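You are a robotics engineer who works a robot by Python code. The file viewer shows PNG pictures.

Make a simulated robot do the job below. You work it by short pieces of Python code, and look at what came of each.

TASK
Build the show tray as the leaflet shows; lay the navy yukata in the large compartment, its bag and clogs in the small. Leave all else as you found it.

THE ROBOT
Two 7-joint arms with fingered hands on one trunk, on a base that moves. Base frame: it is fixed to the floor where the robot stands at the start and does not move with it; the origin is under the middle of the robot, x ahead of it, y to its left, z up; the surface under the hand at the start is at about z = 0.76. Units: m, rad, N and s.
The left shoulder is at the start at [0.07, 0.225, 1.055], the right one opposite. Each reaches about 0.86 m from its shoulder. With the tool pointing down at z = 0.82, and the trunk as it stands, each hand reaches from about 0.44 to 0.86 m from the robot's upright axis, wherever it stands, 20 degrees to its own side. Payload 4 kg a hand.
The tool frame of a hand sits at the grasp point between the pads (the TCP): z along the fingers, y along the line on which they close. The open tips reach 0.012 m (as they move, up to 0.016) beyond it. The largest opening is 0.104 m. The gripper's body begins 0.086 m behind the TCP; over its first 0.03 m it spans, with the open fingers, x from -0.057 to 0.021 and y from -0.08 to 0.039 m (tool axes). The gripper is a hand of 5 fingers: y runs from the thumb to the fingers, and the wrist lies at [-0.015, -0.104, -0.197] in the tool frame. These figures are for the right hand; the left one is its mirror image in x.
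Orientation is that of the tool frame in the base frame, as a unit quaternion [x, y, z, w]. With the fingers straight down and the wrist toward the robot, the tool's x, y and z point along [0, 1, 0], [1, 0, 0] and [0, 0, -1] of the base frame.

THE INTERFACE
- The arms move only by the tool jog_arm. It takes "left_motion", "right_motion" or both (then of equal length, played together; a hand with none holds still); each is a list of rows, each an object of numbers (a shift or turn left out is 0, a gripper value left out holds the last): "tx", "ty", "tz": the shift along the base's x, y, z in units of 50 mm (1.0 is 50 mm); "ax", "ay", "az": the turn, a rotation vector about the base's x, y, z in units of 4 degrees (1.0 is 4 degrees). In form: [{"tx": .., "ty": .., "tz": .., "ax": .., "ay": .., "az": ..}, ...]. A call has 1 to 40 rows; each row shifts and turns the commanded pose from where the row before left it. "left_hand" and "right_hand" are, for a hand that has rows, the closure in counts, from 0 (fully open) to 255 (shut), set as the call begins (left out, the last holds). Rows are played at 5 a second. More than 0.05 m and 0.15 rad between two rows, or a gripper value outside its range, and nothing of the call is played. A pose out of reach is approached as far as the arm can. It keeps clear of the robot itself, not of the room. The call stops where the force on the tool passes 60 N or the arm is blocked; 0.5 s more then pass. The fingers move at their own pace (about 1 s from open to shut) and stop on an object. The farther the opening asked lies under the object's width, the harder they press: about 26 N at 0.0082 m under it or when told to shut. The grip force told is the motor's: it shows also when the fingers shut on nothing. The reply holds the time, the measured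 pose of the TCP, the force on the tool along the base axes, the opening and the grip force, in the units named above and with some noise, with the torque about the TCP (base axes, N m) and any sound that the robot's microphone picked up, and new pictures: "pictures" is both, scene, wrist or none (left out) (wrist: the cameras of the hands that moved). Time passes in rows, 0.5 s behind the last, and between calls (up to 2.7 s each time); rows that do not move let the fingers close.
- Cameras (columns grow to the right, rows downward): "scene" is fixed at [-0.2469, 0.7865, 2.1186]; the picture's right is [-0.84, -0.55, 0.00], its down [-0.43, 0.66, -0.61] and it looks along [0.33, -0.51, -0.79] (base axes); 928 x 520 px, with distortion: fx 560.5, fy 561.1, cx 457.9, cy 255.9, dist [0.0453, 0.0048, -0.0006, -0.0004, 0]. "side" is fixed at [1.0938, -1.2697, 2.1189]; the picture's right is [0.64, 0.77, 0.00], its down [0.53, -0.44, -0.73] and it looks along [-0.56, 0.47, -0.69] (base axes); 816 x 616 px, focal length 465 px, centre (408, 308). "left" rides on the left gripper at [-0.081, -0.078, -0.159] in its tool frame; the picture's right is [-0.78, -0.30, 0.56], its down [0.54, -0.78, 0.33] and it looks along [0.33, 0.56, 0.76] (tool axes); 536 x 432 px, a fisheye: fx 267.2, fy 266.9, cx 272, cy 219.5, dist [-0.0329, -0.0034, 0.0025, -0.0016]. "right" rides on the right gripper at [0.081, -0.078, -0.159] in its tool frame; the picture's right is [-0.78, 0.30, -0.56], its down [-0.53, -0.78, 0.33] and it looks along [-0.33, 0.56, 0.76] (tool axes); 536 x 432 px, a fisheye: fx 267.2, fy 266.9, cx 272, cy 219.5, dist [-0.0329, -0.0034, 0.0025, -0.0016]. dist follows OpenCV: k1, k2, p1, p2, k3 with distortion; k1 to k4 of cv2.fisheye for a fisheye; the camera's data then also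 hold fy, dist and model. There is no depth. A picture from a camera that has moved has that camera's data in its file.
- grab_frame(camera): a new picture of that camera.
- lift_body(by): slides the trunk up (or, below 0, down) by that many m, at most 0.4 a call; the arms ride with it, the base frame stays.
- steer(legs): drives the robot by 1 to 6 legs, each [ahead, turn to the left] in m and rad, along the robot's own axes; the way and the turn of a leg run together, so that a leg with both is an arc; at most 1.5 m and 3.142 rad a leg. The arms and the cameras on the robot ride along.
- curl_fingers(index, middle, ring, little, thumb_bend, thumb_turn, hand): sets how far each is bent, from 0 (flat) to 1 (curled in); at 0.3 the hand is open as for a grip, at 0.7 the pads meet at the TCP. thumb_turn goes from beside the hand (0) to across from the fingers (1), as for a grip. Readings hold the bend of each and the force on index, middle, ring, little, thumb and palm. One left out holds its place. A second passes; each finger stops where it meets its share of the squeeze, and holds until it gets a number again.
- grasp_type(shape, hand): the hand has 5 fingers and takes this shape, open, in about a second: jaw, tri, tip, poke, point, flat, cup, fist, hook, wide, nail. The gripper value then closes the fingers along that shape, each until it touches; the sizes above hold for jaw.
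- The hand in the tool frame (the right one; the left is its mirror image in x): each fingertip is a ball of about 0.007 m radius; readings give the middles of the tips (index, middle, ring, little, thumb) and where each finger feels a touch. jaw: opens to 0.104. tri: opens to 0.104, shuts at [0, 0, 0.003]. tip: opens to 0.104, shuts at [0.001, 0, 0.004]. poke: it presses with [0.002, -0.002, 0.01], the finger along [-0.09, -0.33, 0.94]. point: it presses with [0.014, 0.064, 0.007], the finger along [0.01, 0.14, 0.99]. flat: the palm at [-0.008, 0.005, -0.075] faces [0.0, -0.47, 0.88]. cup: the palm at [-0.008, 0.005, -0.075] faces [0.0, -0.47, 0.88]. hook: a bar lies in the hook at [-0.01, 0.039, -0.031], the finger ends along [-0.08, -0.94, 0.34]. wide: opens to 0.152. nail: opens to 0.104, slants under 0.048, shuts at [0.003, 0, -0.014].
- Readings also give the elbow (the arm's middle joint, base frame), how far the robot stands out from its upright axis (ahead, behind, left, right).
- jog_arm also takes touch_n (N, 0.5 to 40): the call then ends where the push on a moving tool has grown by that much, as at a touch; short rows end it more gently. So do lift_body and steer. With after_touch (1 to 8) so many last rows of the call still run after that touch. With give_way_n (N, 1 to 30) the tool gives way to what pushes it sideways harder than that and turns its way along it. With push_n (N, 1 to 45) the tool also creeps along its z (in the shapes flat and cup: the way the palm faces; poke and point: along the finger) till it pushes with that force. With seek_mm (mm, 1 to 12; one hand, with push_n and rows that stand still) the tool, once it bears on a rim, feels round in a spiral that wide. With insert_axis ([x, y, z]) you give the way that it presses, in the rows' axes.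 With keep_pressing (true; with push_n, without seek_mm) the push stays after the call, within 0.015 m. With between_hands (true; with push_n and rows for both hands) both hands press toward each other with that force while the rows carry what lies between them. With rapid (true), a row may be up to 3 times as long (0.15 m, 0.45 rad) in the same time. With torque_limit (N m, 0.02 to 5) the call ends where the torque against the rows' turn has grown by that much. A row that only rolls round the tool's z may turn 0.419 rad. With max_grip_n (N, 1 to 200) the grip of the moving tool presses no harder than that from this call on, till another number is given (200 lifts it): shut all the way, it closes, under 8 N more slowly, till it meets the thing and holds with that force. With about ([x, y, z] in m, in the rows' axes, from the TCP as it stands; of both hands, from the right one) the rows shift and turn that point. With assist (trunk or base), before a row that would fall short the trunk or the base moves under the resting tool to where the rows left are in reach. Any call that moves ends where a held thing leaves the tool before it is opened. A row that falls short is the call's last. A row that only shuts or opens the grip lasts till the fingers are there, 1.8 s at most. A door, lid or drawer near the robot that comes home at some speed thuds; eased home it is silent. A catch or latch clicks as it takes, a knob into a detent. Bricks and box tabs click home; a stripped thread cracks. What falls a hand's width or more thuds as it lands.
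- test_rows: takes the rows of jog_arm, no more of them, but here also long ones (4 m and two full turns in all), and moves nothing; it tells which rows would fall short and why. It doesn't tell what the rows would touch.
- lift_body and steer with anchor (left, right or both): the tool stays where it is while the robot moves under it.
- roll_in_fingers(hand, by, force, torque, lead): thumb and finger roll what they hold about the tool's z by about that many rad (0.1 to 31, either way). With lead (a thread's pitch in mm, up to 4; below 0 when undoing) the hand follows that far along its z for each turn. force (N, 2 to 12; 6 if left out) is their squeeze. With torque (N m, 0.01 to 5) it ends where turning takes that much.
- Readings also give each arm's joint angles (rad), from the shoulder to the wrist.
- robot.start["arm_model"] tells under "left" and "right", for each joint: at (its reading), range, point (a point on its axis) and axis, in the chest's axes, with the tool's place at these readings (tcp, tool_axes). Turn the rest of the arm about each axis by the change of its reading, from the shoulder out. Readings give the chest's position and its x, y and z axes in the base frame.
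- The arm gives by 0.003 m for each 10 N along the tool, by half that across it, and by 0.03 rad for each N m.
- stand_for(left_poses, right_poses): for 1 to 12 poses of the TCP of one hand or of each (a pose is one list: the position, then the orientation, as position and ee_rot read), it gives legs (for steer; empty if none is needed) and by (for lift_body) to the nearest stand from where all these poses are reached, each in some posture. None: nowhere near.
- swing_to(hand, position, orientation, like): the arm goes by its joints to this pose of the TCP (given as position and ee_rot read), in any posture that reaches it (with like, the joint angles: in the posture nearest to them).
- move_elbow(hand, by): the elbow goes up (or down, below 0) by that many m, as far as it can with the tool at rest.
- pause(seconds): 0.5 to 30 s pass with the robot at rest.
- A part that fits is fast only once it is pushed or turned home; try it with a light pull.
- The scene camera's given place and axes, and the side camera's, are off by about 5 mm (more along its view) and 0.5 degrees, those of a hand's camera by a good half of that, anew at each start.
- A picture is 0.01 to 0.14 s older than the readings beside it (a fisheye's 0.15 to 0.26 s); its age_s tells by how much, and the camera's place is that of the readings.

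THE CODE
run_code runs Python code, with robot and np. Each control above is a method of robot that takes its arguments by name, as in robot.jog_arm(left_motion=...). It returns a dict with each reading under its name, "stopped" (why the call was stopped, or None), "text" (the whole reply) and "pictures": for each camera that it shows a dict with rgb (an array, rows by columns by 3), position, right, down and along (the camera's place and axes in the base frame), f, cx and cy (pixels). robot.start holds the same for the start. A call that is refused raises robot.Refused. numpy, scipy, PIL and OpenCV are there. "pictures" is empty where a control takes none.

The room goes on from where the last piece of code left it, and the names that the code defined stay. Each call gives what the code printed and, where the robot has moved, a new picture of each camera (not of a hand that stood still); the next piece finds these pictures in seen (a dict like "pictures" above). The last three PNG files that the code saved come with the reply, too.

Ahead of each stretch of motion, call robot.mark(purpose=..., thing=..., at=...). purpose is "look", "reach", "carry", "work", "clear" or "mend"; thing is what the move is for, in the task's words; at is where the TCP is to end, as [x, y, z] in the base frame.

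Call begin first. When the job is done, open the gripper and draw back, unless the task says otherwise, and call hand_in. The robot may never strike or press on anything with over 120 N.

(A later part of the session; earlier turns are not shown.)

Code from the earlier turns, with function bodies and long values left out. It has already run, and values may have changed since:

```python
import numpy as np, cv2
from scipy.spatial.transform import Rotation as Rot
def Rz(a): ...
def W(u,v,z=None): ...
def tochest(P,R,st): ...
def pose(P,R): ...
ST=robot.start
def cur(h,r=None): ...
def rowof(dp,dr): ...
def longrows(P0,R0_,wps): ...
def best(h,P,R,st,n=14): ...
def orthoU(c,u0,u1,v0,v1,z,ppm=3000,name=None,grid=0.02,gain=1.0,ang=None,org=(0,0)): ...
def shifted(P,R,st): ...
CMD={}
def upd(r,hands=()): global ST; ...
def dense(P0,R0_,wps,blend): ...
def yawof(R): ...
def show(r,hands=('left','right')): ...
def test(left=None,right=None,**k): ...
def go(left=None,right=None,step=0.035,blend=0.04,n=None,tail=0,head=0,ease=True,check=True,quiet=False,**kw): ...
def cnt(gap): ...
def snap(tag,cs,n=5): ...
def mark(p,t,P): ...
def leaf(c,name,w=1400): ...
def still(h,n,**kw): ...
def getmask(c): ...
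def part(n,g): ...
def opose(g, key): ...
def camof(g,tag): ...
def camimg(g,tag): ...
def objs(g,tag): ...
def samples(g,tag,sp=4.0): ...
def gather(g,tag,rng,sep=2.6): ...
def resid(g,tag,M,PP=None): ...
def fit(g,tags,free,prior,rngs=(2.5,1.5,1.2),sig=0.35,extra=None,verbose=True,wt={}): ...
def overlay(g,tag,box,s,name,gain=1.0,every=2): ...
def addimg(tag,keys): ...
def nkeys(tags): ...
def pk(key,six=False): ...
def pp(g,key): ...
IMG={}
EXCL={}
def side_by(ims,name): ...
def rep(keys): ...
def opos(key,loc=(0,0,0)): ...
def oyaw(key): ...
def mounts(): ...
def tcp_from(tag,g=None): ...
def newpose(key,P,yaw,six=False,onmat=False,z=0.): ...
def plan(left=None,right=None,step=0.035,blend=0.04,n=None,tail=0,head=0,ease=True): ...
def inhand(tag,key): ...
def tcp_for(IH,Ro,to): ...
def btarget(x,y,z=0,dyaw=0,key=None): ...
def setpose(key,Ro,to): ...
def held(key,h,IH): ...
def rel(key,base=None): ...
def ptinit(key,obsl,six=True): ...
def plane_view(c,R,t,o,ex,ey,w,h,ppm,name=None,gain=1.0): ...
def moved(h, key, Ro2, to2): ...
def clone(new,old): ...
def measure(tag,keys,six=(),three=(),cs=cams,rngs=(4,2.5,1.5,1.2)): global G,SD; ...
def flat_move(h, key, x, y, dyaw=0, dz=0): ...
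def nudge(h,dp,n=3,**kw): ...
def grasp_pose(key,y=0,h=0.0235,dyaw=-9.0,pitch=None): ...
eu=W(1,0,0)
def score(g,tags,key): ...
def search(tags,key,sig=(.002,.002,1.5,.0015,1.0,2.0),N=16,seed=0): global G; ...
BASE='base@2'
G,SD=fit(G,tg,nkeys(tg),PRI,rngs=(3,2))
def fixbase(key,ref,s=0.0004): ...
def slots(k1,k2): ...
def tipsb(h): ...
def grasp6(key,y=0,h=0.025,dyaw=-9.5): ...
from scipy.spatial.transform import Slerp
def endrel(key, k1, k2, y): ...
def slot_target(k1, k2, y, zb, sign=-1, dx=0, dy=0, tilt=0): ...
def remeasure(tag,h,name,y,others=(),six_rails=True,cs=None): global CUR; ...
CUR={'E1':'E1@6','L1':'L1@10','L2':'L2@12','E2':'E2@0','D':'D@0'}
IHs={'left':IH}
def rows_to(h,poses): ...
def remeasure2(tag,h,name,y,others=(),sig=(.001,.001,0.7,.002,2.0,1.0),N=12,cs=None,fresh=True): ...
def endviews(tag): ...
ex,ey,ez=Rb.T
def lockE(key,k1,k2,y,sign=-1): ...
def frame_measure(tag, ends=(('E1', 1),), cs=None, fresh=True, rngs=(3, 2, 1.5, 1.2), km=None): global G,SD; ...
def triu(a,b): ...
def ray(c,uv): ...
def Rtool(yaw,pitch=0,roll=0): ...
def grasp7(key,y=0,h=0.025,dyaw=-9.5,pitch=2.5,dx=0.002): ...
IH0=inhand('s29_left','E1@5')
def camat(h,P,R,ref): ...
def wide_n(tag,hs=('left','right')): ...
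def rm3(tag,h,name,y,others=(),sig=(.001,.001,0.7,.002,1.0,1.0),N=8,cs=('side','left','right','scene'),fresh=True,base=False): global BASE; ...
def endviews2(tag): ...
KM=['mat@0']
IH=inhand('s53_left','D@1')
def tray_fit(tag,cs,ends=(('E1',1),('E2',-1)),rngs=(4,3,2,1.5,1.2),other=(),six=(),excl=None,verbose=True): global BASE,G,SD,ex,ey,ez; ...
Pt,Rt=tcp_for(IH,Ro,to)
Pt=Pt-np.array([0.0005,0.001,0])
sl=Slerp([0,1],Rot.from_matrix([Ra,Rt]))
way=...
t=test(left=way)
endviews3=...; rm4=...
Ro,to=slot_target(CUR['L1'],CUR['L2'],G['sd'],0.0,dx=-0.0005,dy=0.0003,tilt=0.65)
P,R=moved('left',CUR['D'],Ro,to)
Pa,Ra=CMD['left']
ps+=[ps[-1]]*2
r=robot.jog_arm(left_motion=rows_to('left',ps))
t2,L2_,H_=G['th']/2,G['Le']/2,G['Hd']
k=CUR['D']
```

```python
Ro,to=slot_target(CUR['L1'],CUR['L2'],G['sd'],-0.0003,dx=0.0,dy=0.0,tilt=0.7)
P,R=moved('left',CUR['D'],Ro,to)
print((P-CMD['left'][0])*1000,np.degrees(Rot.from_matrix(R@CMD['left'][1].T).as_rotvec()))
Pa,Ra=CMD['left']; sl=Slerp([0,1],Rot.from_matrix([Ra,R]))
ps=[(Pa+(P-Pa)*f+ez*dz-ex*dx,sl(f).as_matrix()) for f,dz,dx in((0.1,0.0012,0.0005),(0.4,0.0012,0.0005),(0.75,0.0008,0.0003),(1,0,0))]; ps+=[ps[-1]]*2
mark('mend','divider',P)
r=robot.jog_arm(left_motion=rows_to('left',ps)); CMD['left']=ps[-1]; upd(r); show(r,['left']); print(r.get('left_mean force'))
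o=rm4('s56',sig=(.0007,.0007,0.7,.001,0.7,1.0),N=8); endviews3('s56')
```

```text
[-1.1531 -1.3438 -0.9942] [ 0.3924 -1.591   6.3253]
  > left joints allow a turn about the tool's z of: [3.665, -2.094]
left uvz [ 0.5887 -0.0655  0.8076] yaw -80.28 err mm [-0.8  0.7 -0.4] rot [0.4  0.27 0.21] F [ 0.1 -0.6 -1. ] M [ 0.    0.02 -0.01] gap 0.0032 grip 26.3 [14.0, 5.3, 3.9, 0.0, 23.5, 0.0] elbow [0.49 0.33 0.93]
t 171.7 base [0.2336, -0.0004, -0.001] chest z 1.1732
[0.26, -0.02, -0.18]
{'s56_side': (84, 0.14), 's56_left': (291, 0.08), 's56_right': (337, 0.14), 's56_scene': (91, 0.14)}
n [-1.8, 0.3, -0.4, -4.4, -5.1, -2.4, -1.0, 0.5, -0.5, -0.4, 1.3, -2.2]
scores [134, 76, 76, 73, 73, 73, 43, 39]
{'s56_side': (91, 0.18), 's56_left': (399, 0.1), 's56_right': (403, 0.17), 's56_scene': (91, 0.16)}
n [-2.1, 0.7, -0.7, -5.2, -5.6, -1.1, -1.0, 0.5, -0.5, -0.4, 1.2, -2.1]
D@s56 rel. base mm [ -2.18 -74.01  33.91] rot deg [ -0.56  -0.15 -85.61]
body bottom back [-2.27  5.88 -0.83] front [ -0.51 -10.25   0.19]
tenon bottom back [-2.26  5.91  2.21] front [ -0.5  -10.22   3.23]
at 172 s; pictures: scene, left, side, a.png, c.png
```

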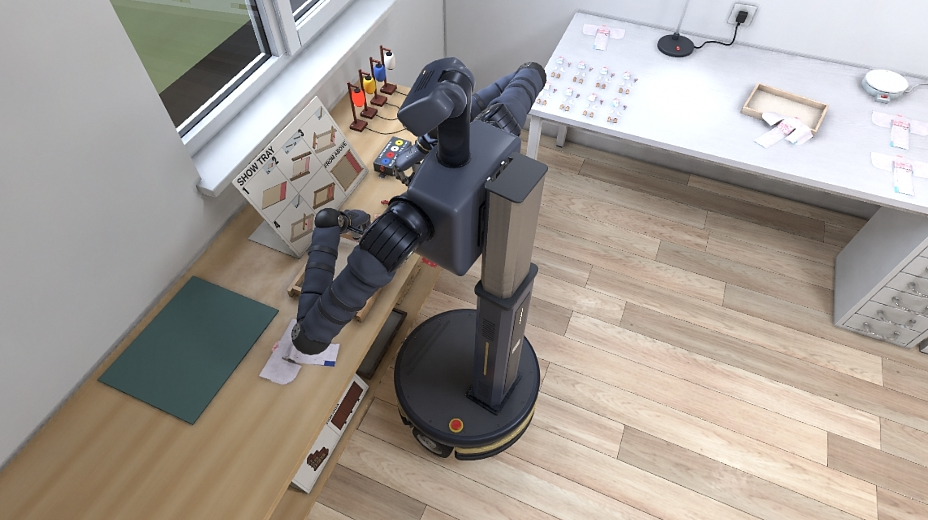

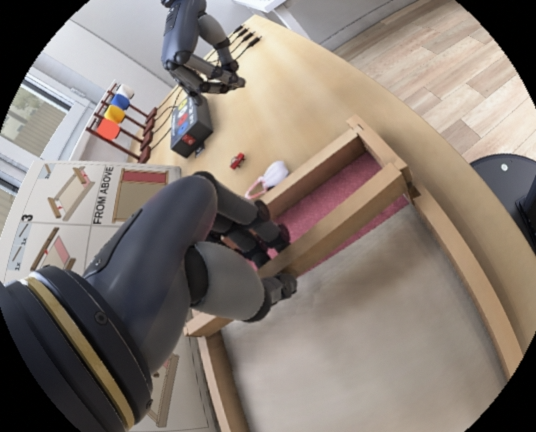

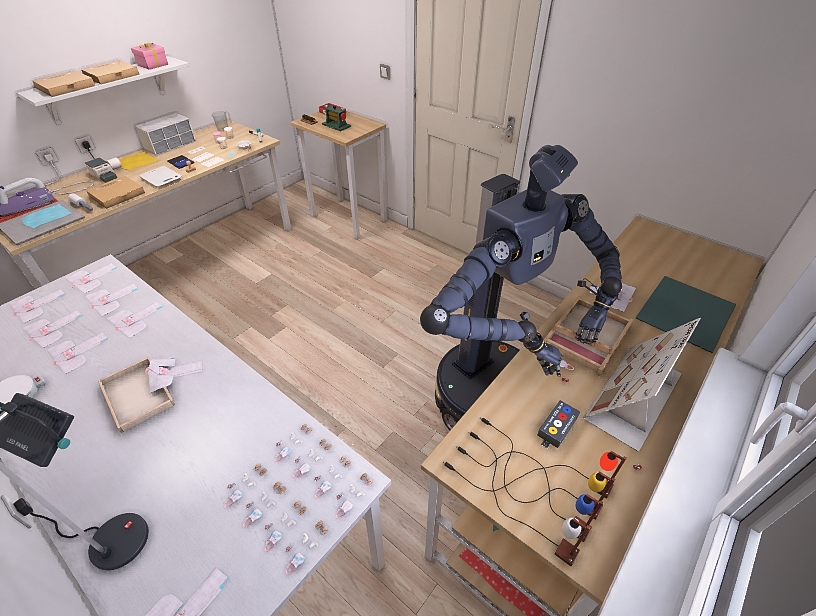

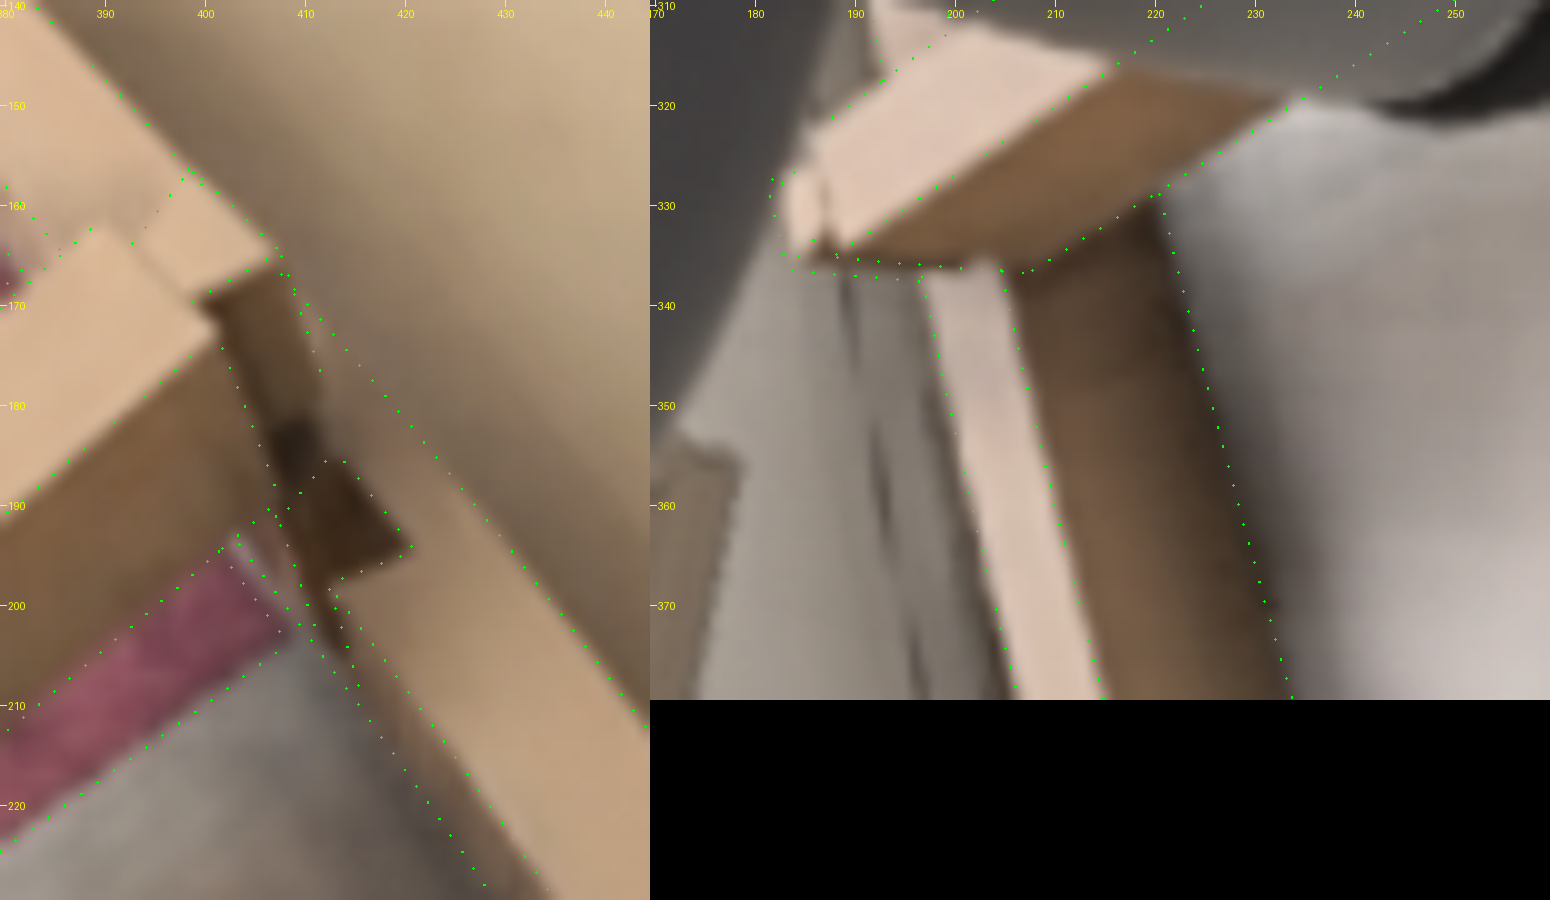

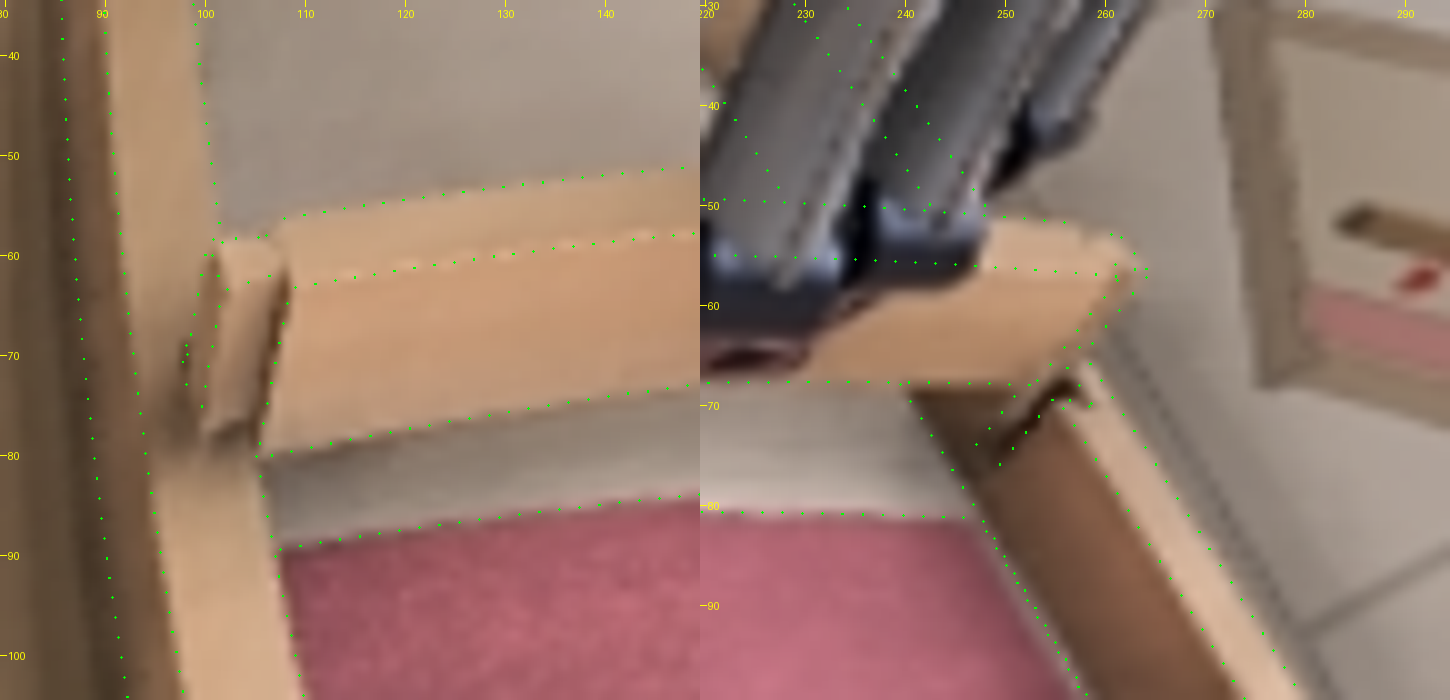

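```python
print(ST['left_fingertips'],ST['left_touch'],ST['left_bend'],ST['left_finger forces'])
print(IHs['left'][0]*1000,np.degrees(Rot.from_matrix(IHs['left'][1]@IH0[1].T).as_rotvec()))
t,Rr_=IHs['left']
for nm,p in zip('imrlt',ST['left_fingertips']): print(nm,np.round(Rr_.T@(np.array(p)-t)*1000,1))
```

```text
[[-0.0105, 0.0109, 0.0039], [0.0114, 0.008, 0.0029], [0.0274, 0.0079, -0.0001], [0.0434, 0.0061, -0.0126], [0.0012, -0.0113, 0.0031]] [[-0.0102, 0.0072, 0.0037], [0.0096, 0.0045, 0.0035], [0.0266, 0.0036, 0.0003], None, [0.0008, -0.0062, 0.0025]] [0.66, 0.7, 0.7, 0.71, 0.68, 1.0] [14.0, 5.3, 3.9, 0.0, 23.5, 0.0]
[-0.4499 -0.3852 15.6042] [-0.3592 -1.9271  3.0006]
i [  9.6 -11.5  11.9]
m [ 9.1 10.6 13.3]
r [10.5 26.4 16.7]
l [ 9.9 42.3 29.6]
t [-11.2   2.5  12.1]
at 172 s; pictures: none, as the robot has not moved
```

```python
mark('mend','divider',CMD['left'][0])
r=robot.curl_fingers(little=0.55,hand='left'); upd(r); show(r,['left']); print(r['left_bend'],r['left_fingertips'])
o=rm4('s57',sig=(.001,.001,2.0,.001,0.7,1.0),N=12); endviews3('s57')
print(IHs['left'][0]*1000,np.degrees(Rot.from_matrix(IHs['left'][1]@IH0[1].T).as_rotvec()))
```

```text
left uvz [ 0.5889 -0.0653  0.8075] yaw -80.28 err mm [-0.7  0.9 -0.5] rot [0.4  0.27 0.21] F [-0.6  0.   0.2] M [0.02 0.04 0.  ] gap 0.0088 grip 23.4 [14.0, 5.3, 3.9, 0.0, 23.2, 0.0] elbow [0.49 0.33 0.93]
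t 172.6 base [0.2336, -0.0004, -0.001] chest z 1.1732
[0.66, 0.7, 0.7, 0.59, 0.68, 1.0] [[-0.0105, 0.0109, 0.0039], [0.0114, 0.008, 0.0029], [0.0274, 0.0079, -0.0001], [0.0421, 0.0222, -0.0121], [0.0012, -0.0113, 0.0031]]
{'s57_side': (86, 0.14), 's57_left': (294, 0.08), 's57_right': (331, 0.14), 's57_scene': (91, 0.14)}
n [-1.9, 0.6, -0.7, -5.0, -5.3, -1.6, -1.0, 0.6, -0.4, -0.6, 1.3, -2.2]
scores [158, 158, 158, 158, 158, 158, 158, 158, 157, 157, 157, 157]
{'s57_side': (91, 0.18), 's57_left': (402, 0.1), 's57_right': (392, 0.16), 's57_scene': (91, 0.16)}
n [-1.8, 1.1, -1.1, -6.5, -4.3, -0.5, -1.0, 0.6, -0.4, -0.6, 1.2, -2.4]
D@s57 rel. base mm [ -2.29 -73.5   33.78] rot deg [ -1.02  -0.26 -86.03]
body bottom back [-2.33  5.62 -1.39] front [-0.68 -8.97  0.49]
tenon bottom back [-2.31  5.66  1.65] front [-0.65 -8.92  3.53]
[-0.5878 -0.3348 15.8409] [-0.6698 -2.1499  3.3905]
at 173 s; pictures: scene, left, side, a.png, c.png
```

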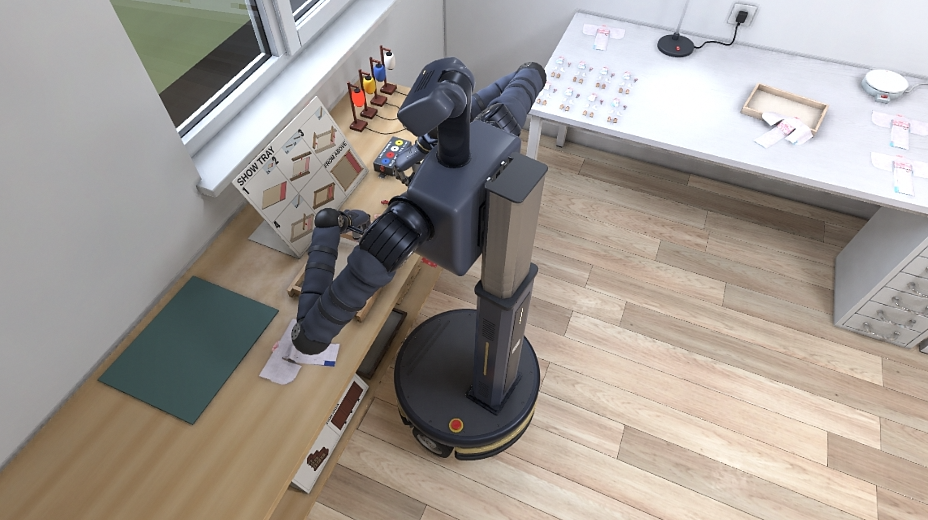

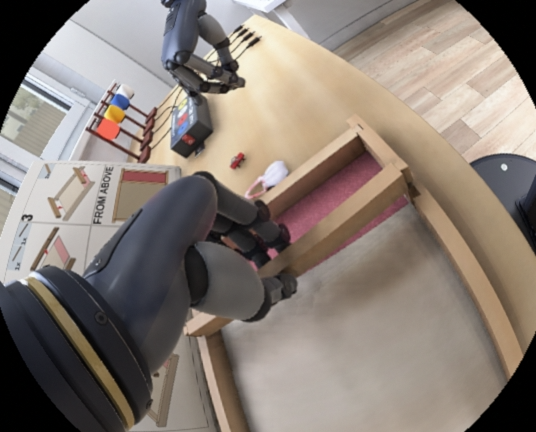

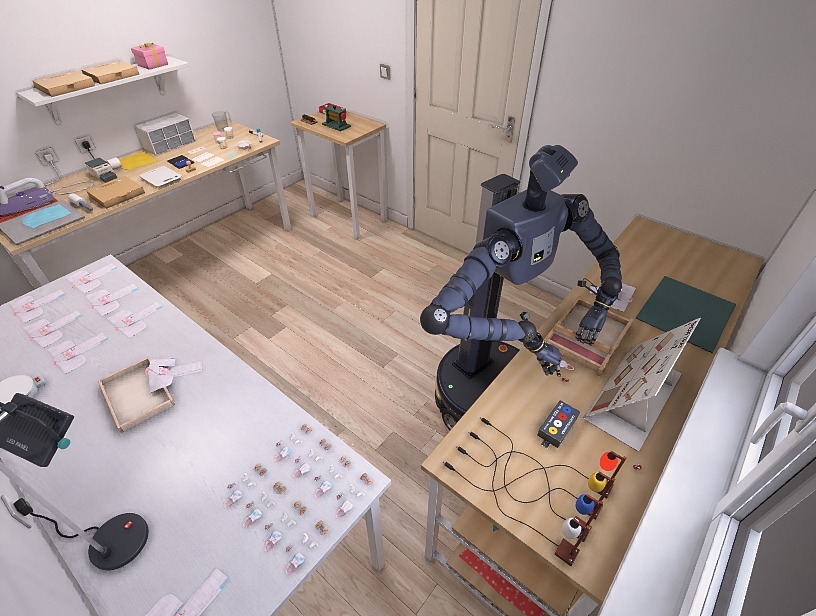

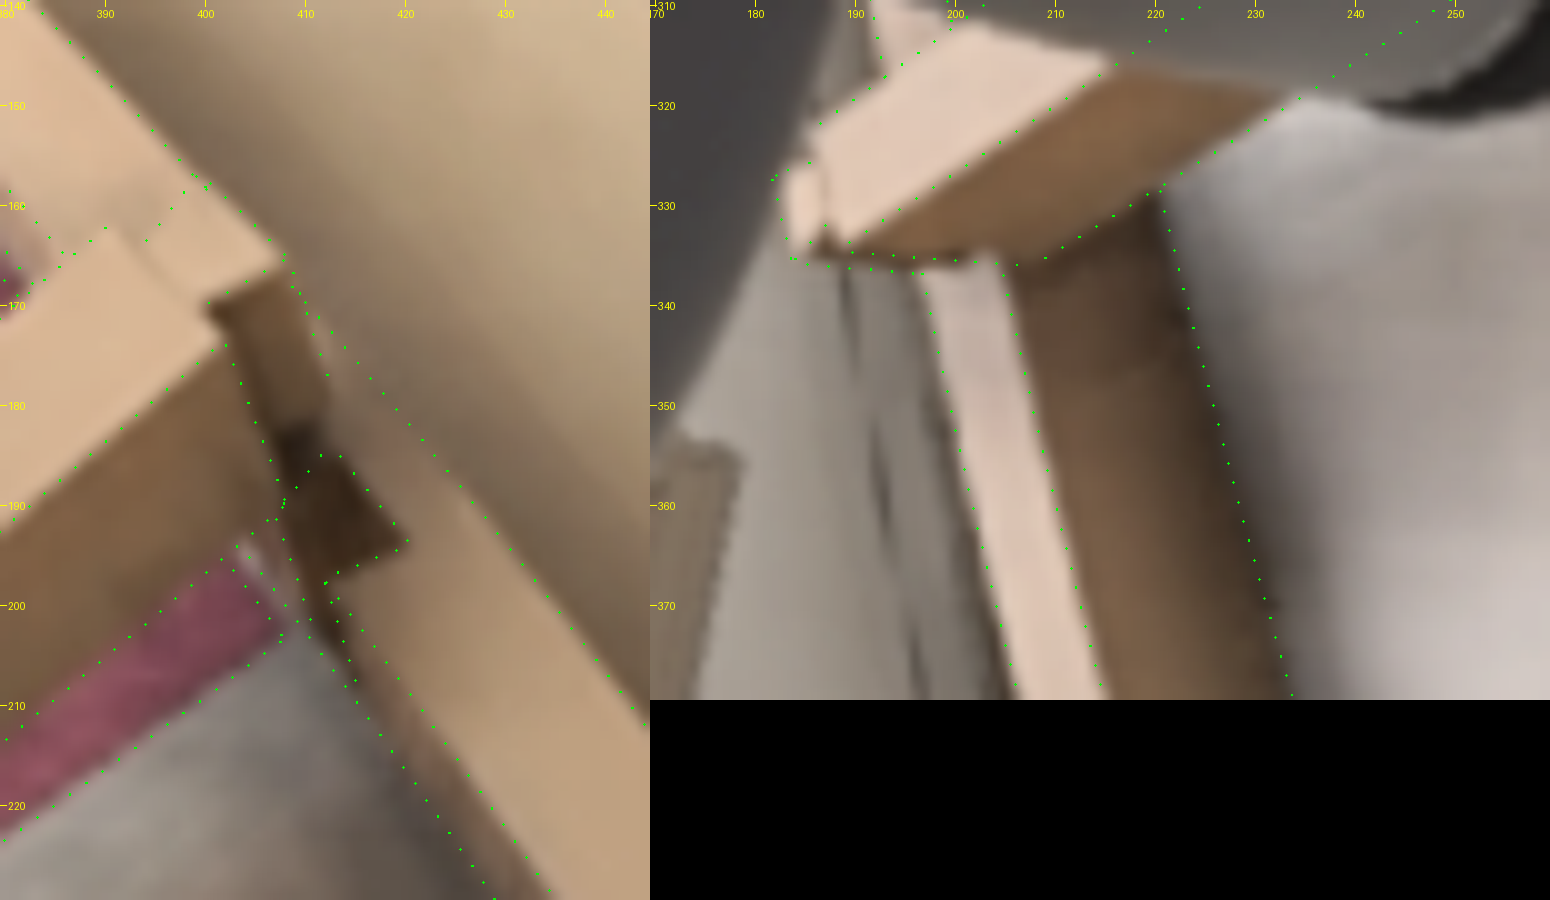

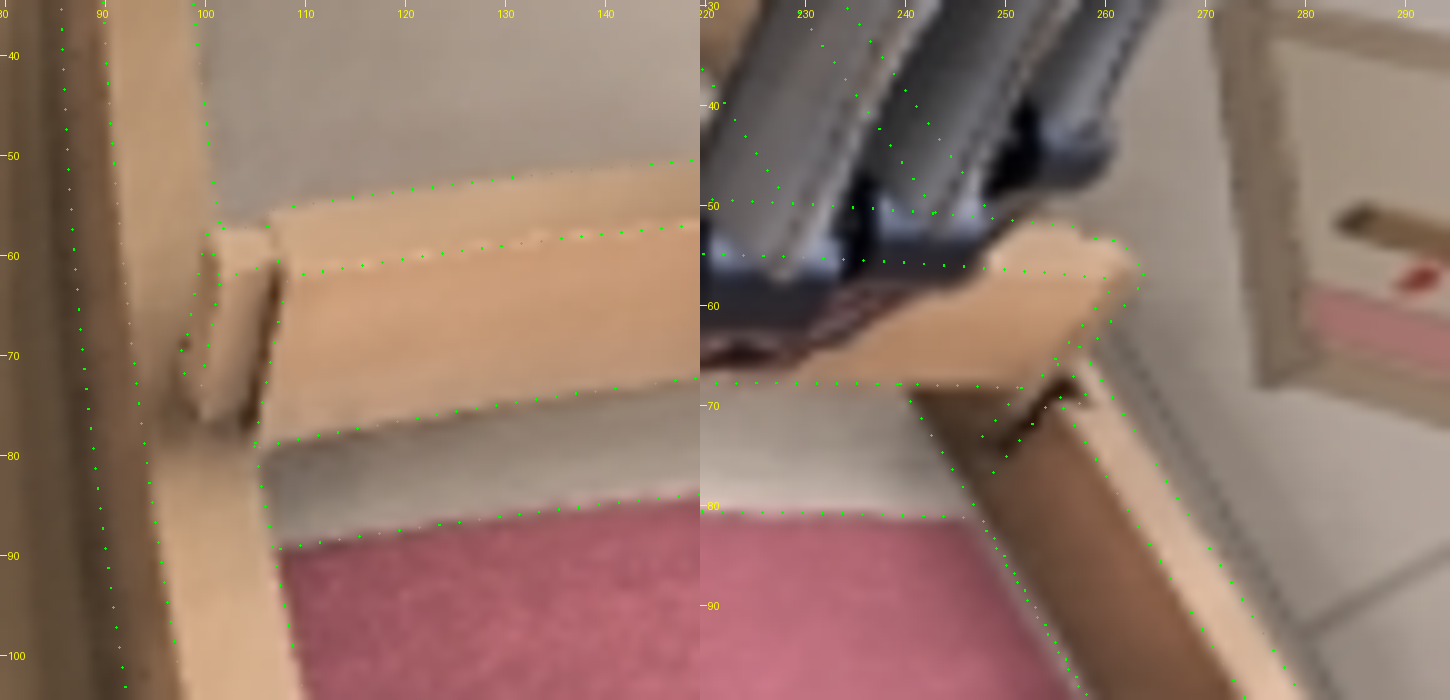

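```python
Ro,to=slot_target(CUR['L1'],CUR['L2'],G['sd'],-0.0016,dx=0.0002,dy=0.0003,tilt=0.15)
P,R=moved('left',CUR['D'],Ro,to)
print((P-CMD['left'][0])*1000,np.degrees(Rot.from_matrix(R@CMD['left'][1].T).as_rotvec()))
Pa,Ra=CMD['left']; sl=Slerp([0,1],Rot.from_matrix([Ra,R]))
ps=[(np.r_[(Pa+(P-Pa)*f)[:2],z],sl(g).as_matrix()) for f,g,z in((0.5,0.3,Pa[2]+0.0008),(1,0.75,Pa[2]+0.0006),(1,1,Pa[2]),(1,1,P[2]))]; ps+=[ps[-1]]*2
mark('work','divider',P)
r=robot.jog_arm(left_motion=rows_to('left',ps)); CMD['left']=ps[-1]; upd(r); show(r,['left']); print(r.get('left_mean force'),r['left_bend'])
o=rm4('s58',sig=(.0007,.0007,1.0,.001,0.7,1.0),N=10); endviews3('s58')
print(IHs['left'][0]*1000,np.degrees(Rot.from_matrix(IHs['left'][1]@IH0[1].T).as_rotvec()))
```

```text
[ 1.2487  1.9434 -1.1423] [ 0.8666 -0.1704 -3.982 ]
  > left joints allow a turn about the tool's z of: [3.491, -2.269]
left uvz [ 0.5909 -0.0635  0.8067] yaw -83.96 err mm [-0.2  1.1 -0.2] rot [0.07 0.21 0.53] F [-0.3  0.3  1.3] M [-0.01  0.05  0.08] gap 0.0088 grip 23.5 [15.2, 5.0, 3.4, 0.1, 23.2, 0.1] elbow [0.5  0.33 0.93]
t 173.9 base [0.2336, -0.0004, -0.001] chest z 1.1732
[-0.06, -0.29, 1.06] [0.66, 0.7, 0.7, 0.57, 0.69, 1.0]
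{'s58_side': (85, 0.14), 's58_left': (291, 0.08), 's58_right': (335, 0.14), 's58_scene': (91, 0.14)}
n [-1.2, 1.6, 0.1, -5.6, -2.7, -3.8, -1.4, 0.8, -1.0, -0.4, 0.1, -2.3]
scores [146, 146, 146, 146, 146, 146, 145, 145, 144, 144]
{'s58_side': (85, 0.18), 's58_left': (369, 0.09), 's58_right': (400, 0.17), 's58_scene': (91, 0.16)}
n [-1.2, 1.2, 0.3, -4.8, -2.9, -4.8, -1.4, 0.8, -0.9, -0.6, 0.1, -2.3]
D@s58 rel. base mm [ -1.33 -71.7   32.69] rot deg [ -0.39   1.12 -88.7 ]
body bottom back [-1.15  2.52 -3.3 ] front [ 0.07 -2.28  0.21]
tenon bottom back [-1.1   2.5  -0.25] front [ 0.12 -2.3   3.25]
[-0.9637 -0.6663 15.7452] [-0.1496 -3.1406  2.2868]
at 174 s; pictures: scene, left, side, a.png, c.png
```

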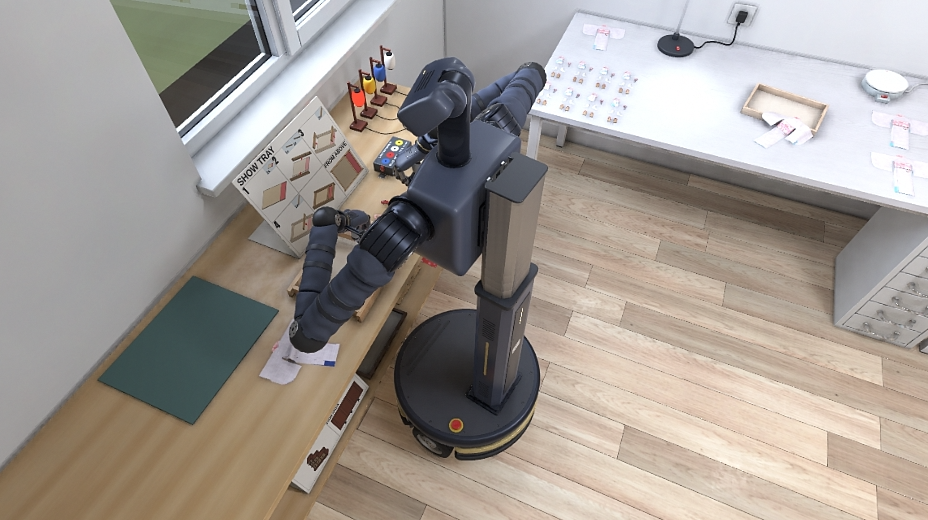

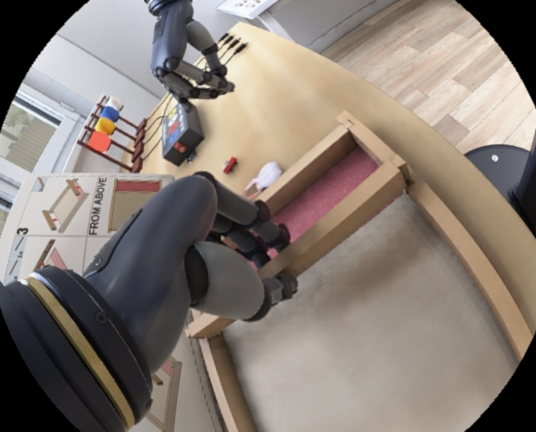

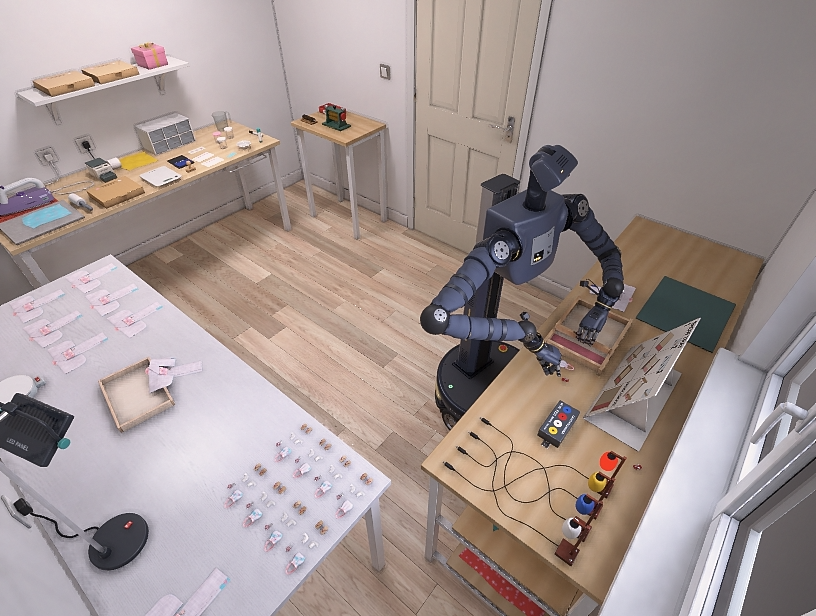

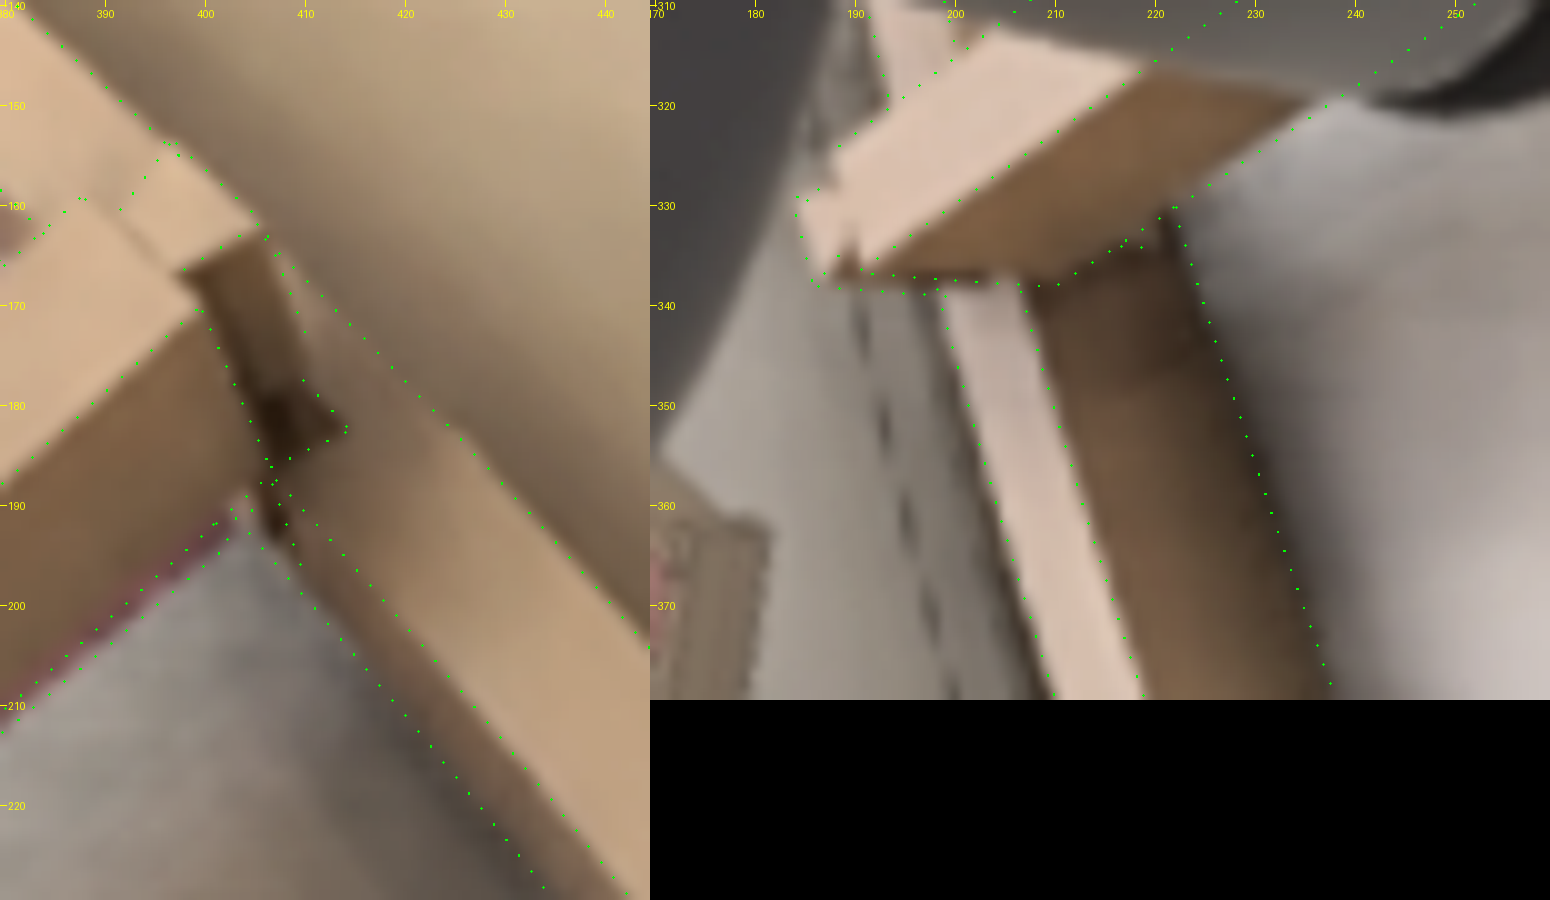

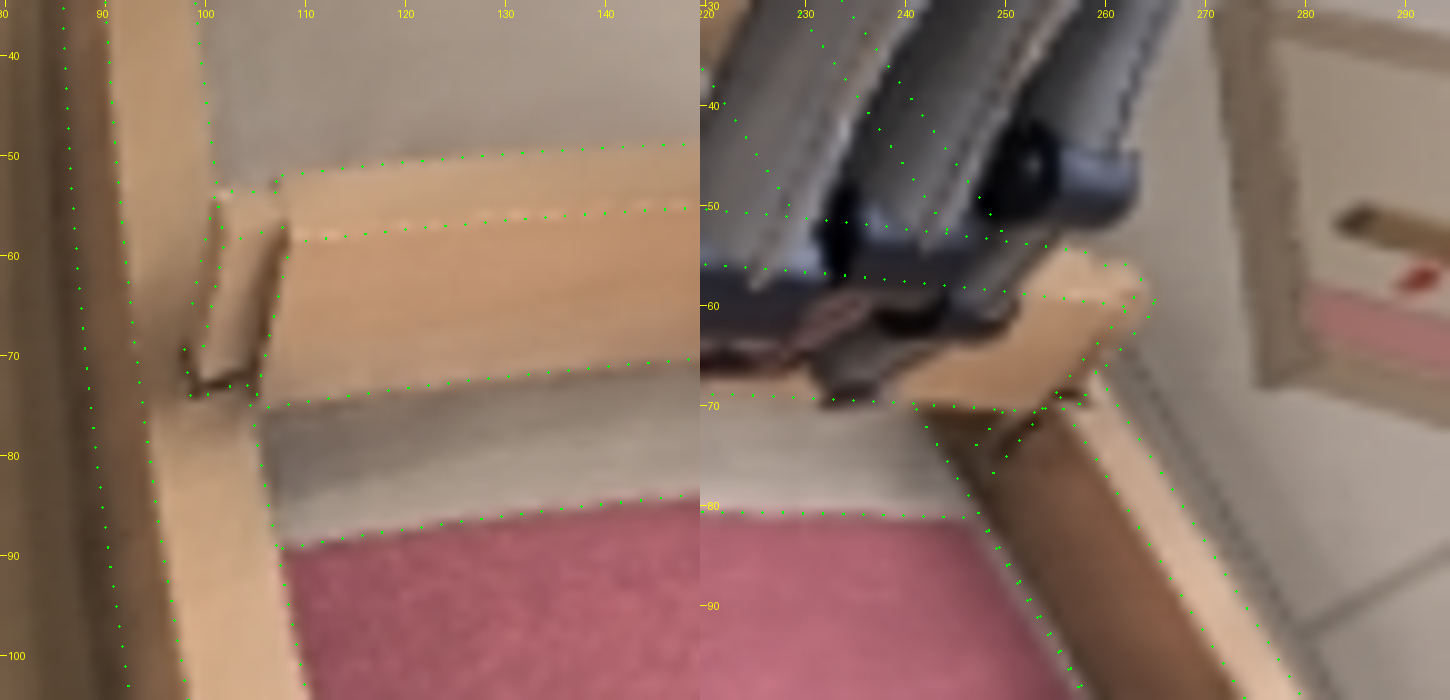

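```python
Pa,Ra=CMD['left']; R=Rot.from_rotvec(-ey*np.radians(0.7)).as_matrix()@Rz(np.radians(-1.15))@Ra
P=Pa+ex*0.0010-ey*0.0002
ps=[(Pa+ez*0.0018+ex*0.0003,Ra),(P+ez*0.0018,R),(P+ez*0.0012,R),(P-ez*0.0003,R)]; ps+=[ps[-1]]*2
r=robot.jog_arm(left_motion=rows_to('left',ps)); CMD['left']=ps[-1]; upd(r); show(r,['left']); print(r.get('left_mean force'),r['left_bend'])
o=rm4('s59',sig=(.0007,.0007,0.7,.001,0.7,1.0),N=8); endviews3('s59')
print(IHs['left'][0]*1000,np.degrees(Rot.from_matrix(IHs['left'][1]@IH0[1].T).as_rotvec()))
```

```text
> left joints allow a turn about the tool's z of: [3.491, -2.269]
left uvz [ 0.592  -0.0639  0.8075] yaw -85.34 err mm [-0.1  0.9  0.9] rot [0.56 0.12 0.33] F [ 0.2  0.6 -0.4] M [-0.   -0.01  0.03] gap 0.0088 grip 22.8 [13.8, 5.0, 4.3, 0.0, 23.1, 0.0] elbow [0.5  0.33 0.93]
t 175.2 base [0.2336, -0.0004, -0.001] chest z 1.1732
[0.75, -0.25, -0.5] [0.66, 0.7, 0.7, 0.57, 0.69, 1.0]
{'s59_side': (86, 0.14), 's59_left': (295, 0.07), 's59_right': (335, 0.13), 's59_scene': (91, 0.14)}
n [-2.0, 1.6, -1.3, -6.6, -3.9, -2.4, -1.0, 0.5, -0.5, -0.5, 1.3, -2.3]
scores [140, 140, 140, 139, 139, 139, 139, 139]
{'s59_side': (89, 0.18), 's59_left': (363, 0.09), 's59_right': (392, 0.15), 's59_scene': (91, 0.16)}
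n [-2.0, 1.8, -1.4, -7.0, -3.9, -2.1, -1.0, 0.5, -0.4, -0.5, 1.1, -2.3]
D@s59 rel. base mm [  0.66 -71.19  32.64] rot deg [  1.29  -0.66 -90.47]
body bottom back [ 0.85 -0.24  0.68] front [ 2.04  1.5  -3.86]
tenon bottom back [ 0.78 -0.26  3.72] front [ 1.98  1.48 -0.82]
[-0.558  -0.7884 15.8973] [-0.2227 -1.583   2.8432]
at 175 s; pictures: scene, side, a.png, c.png
```

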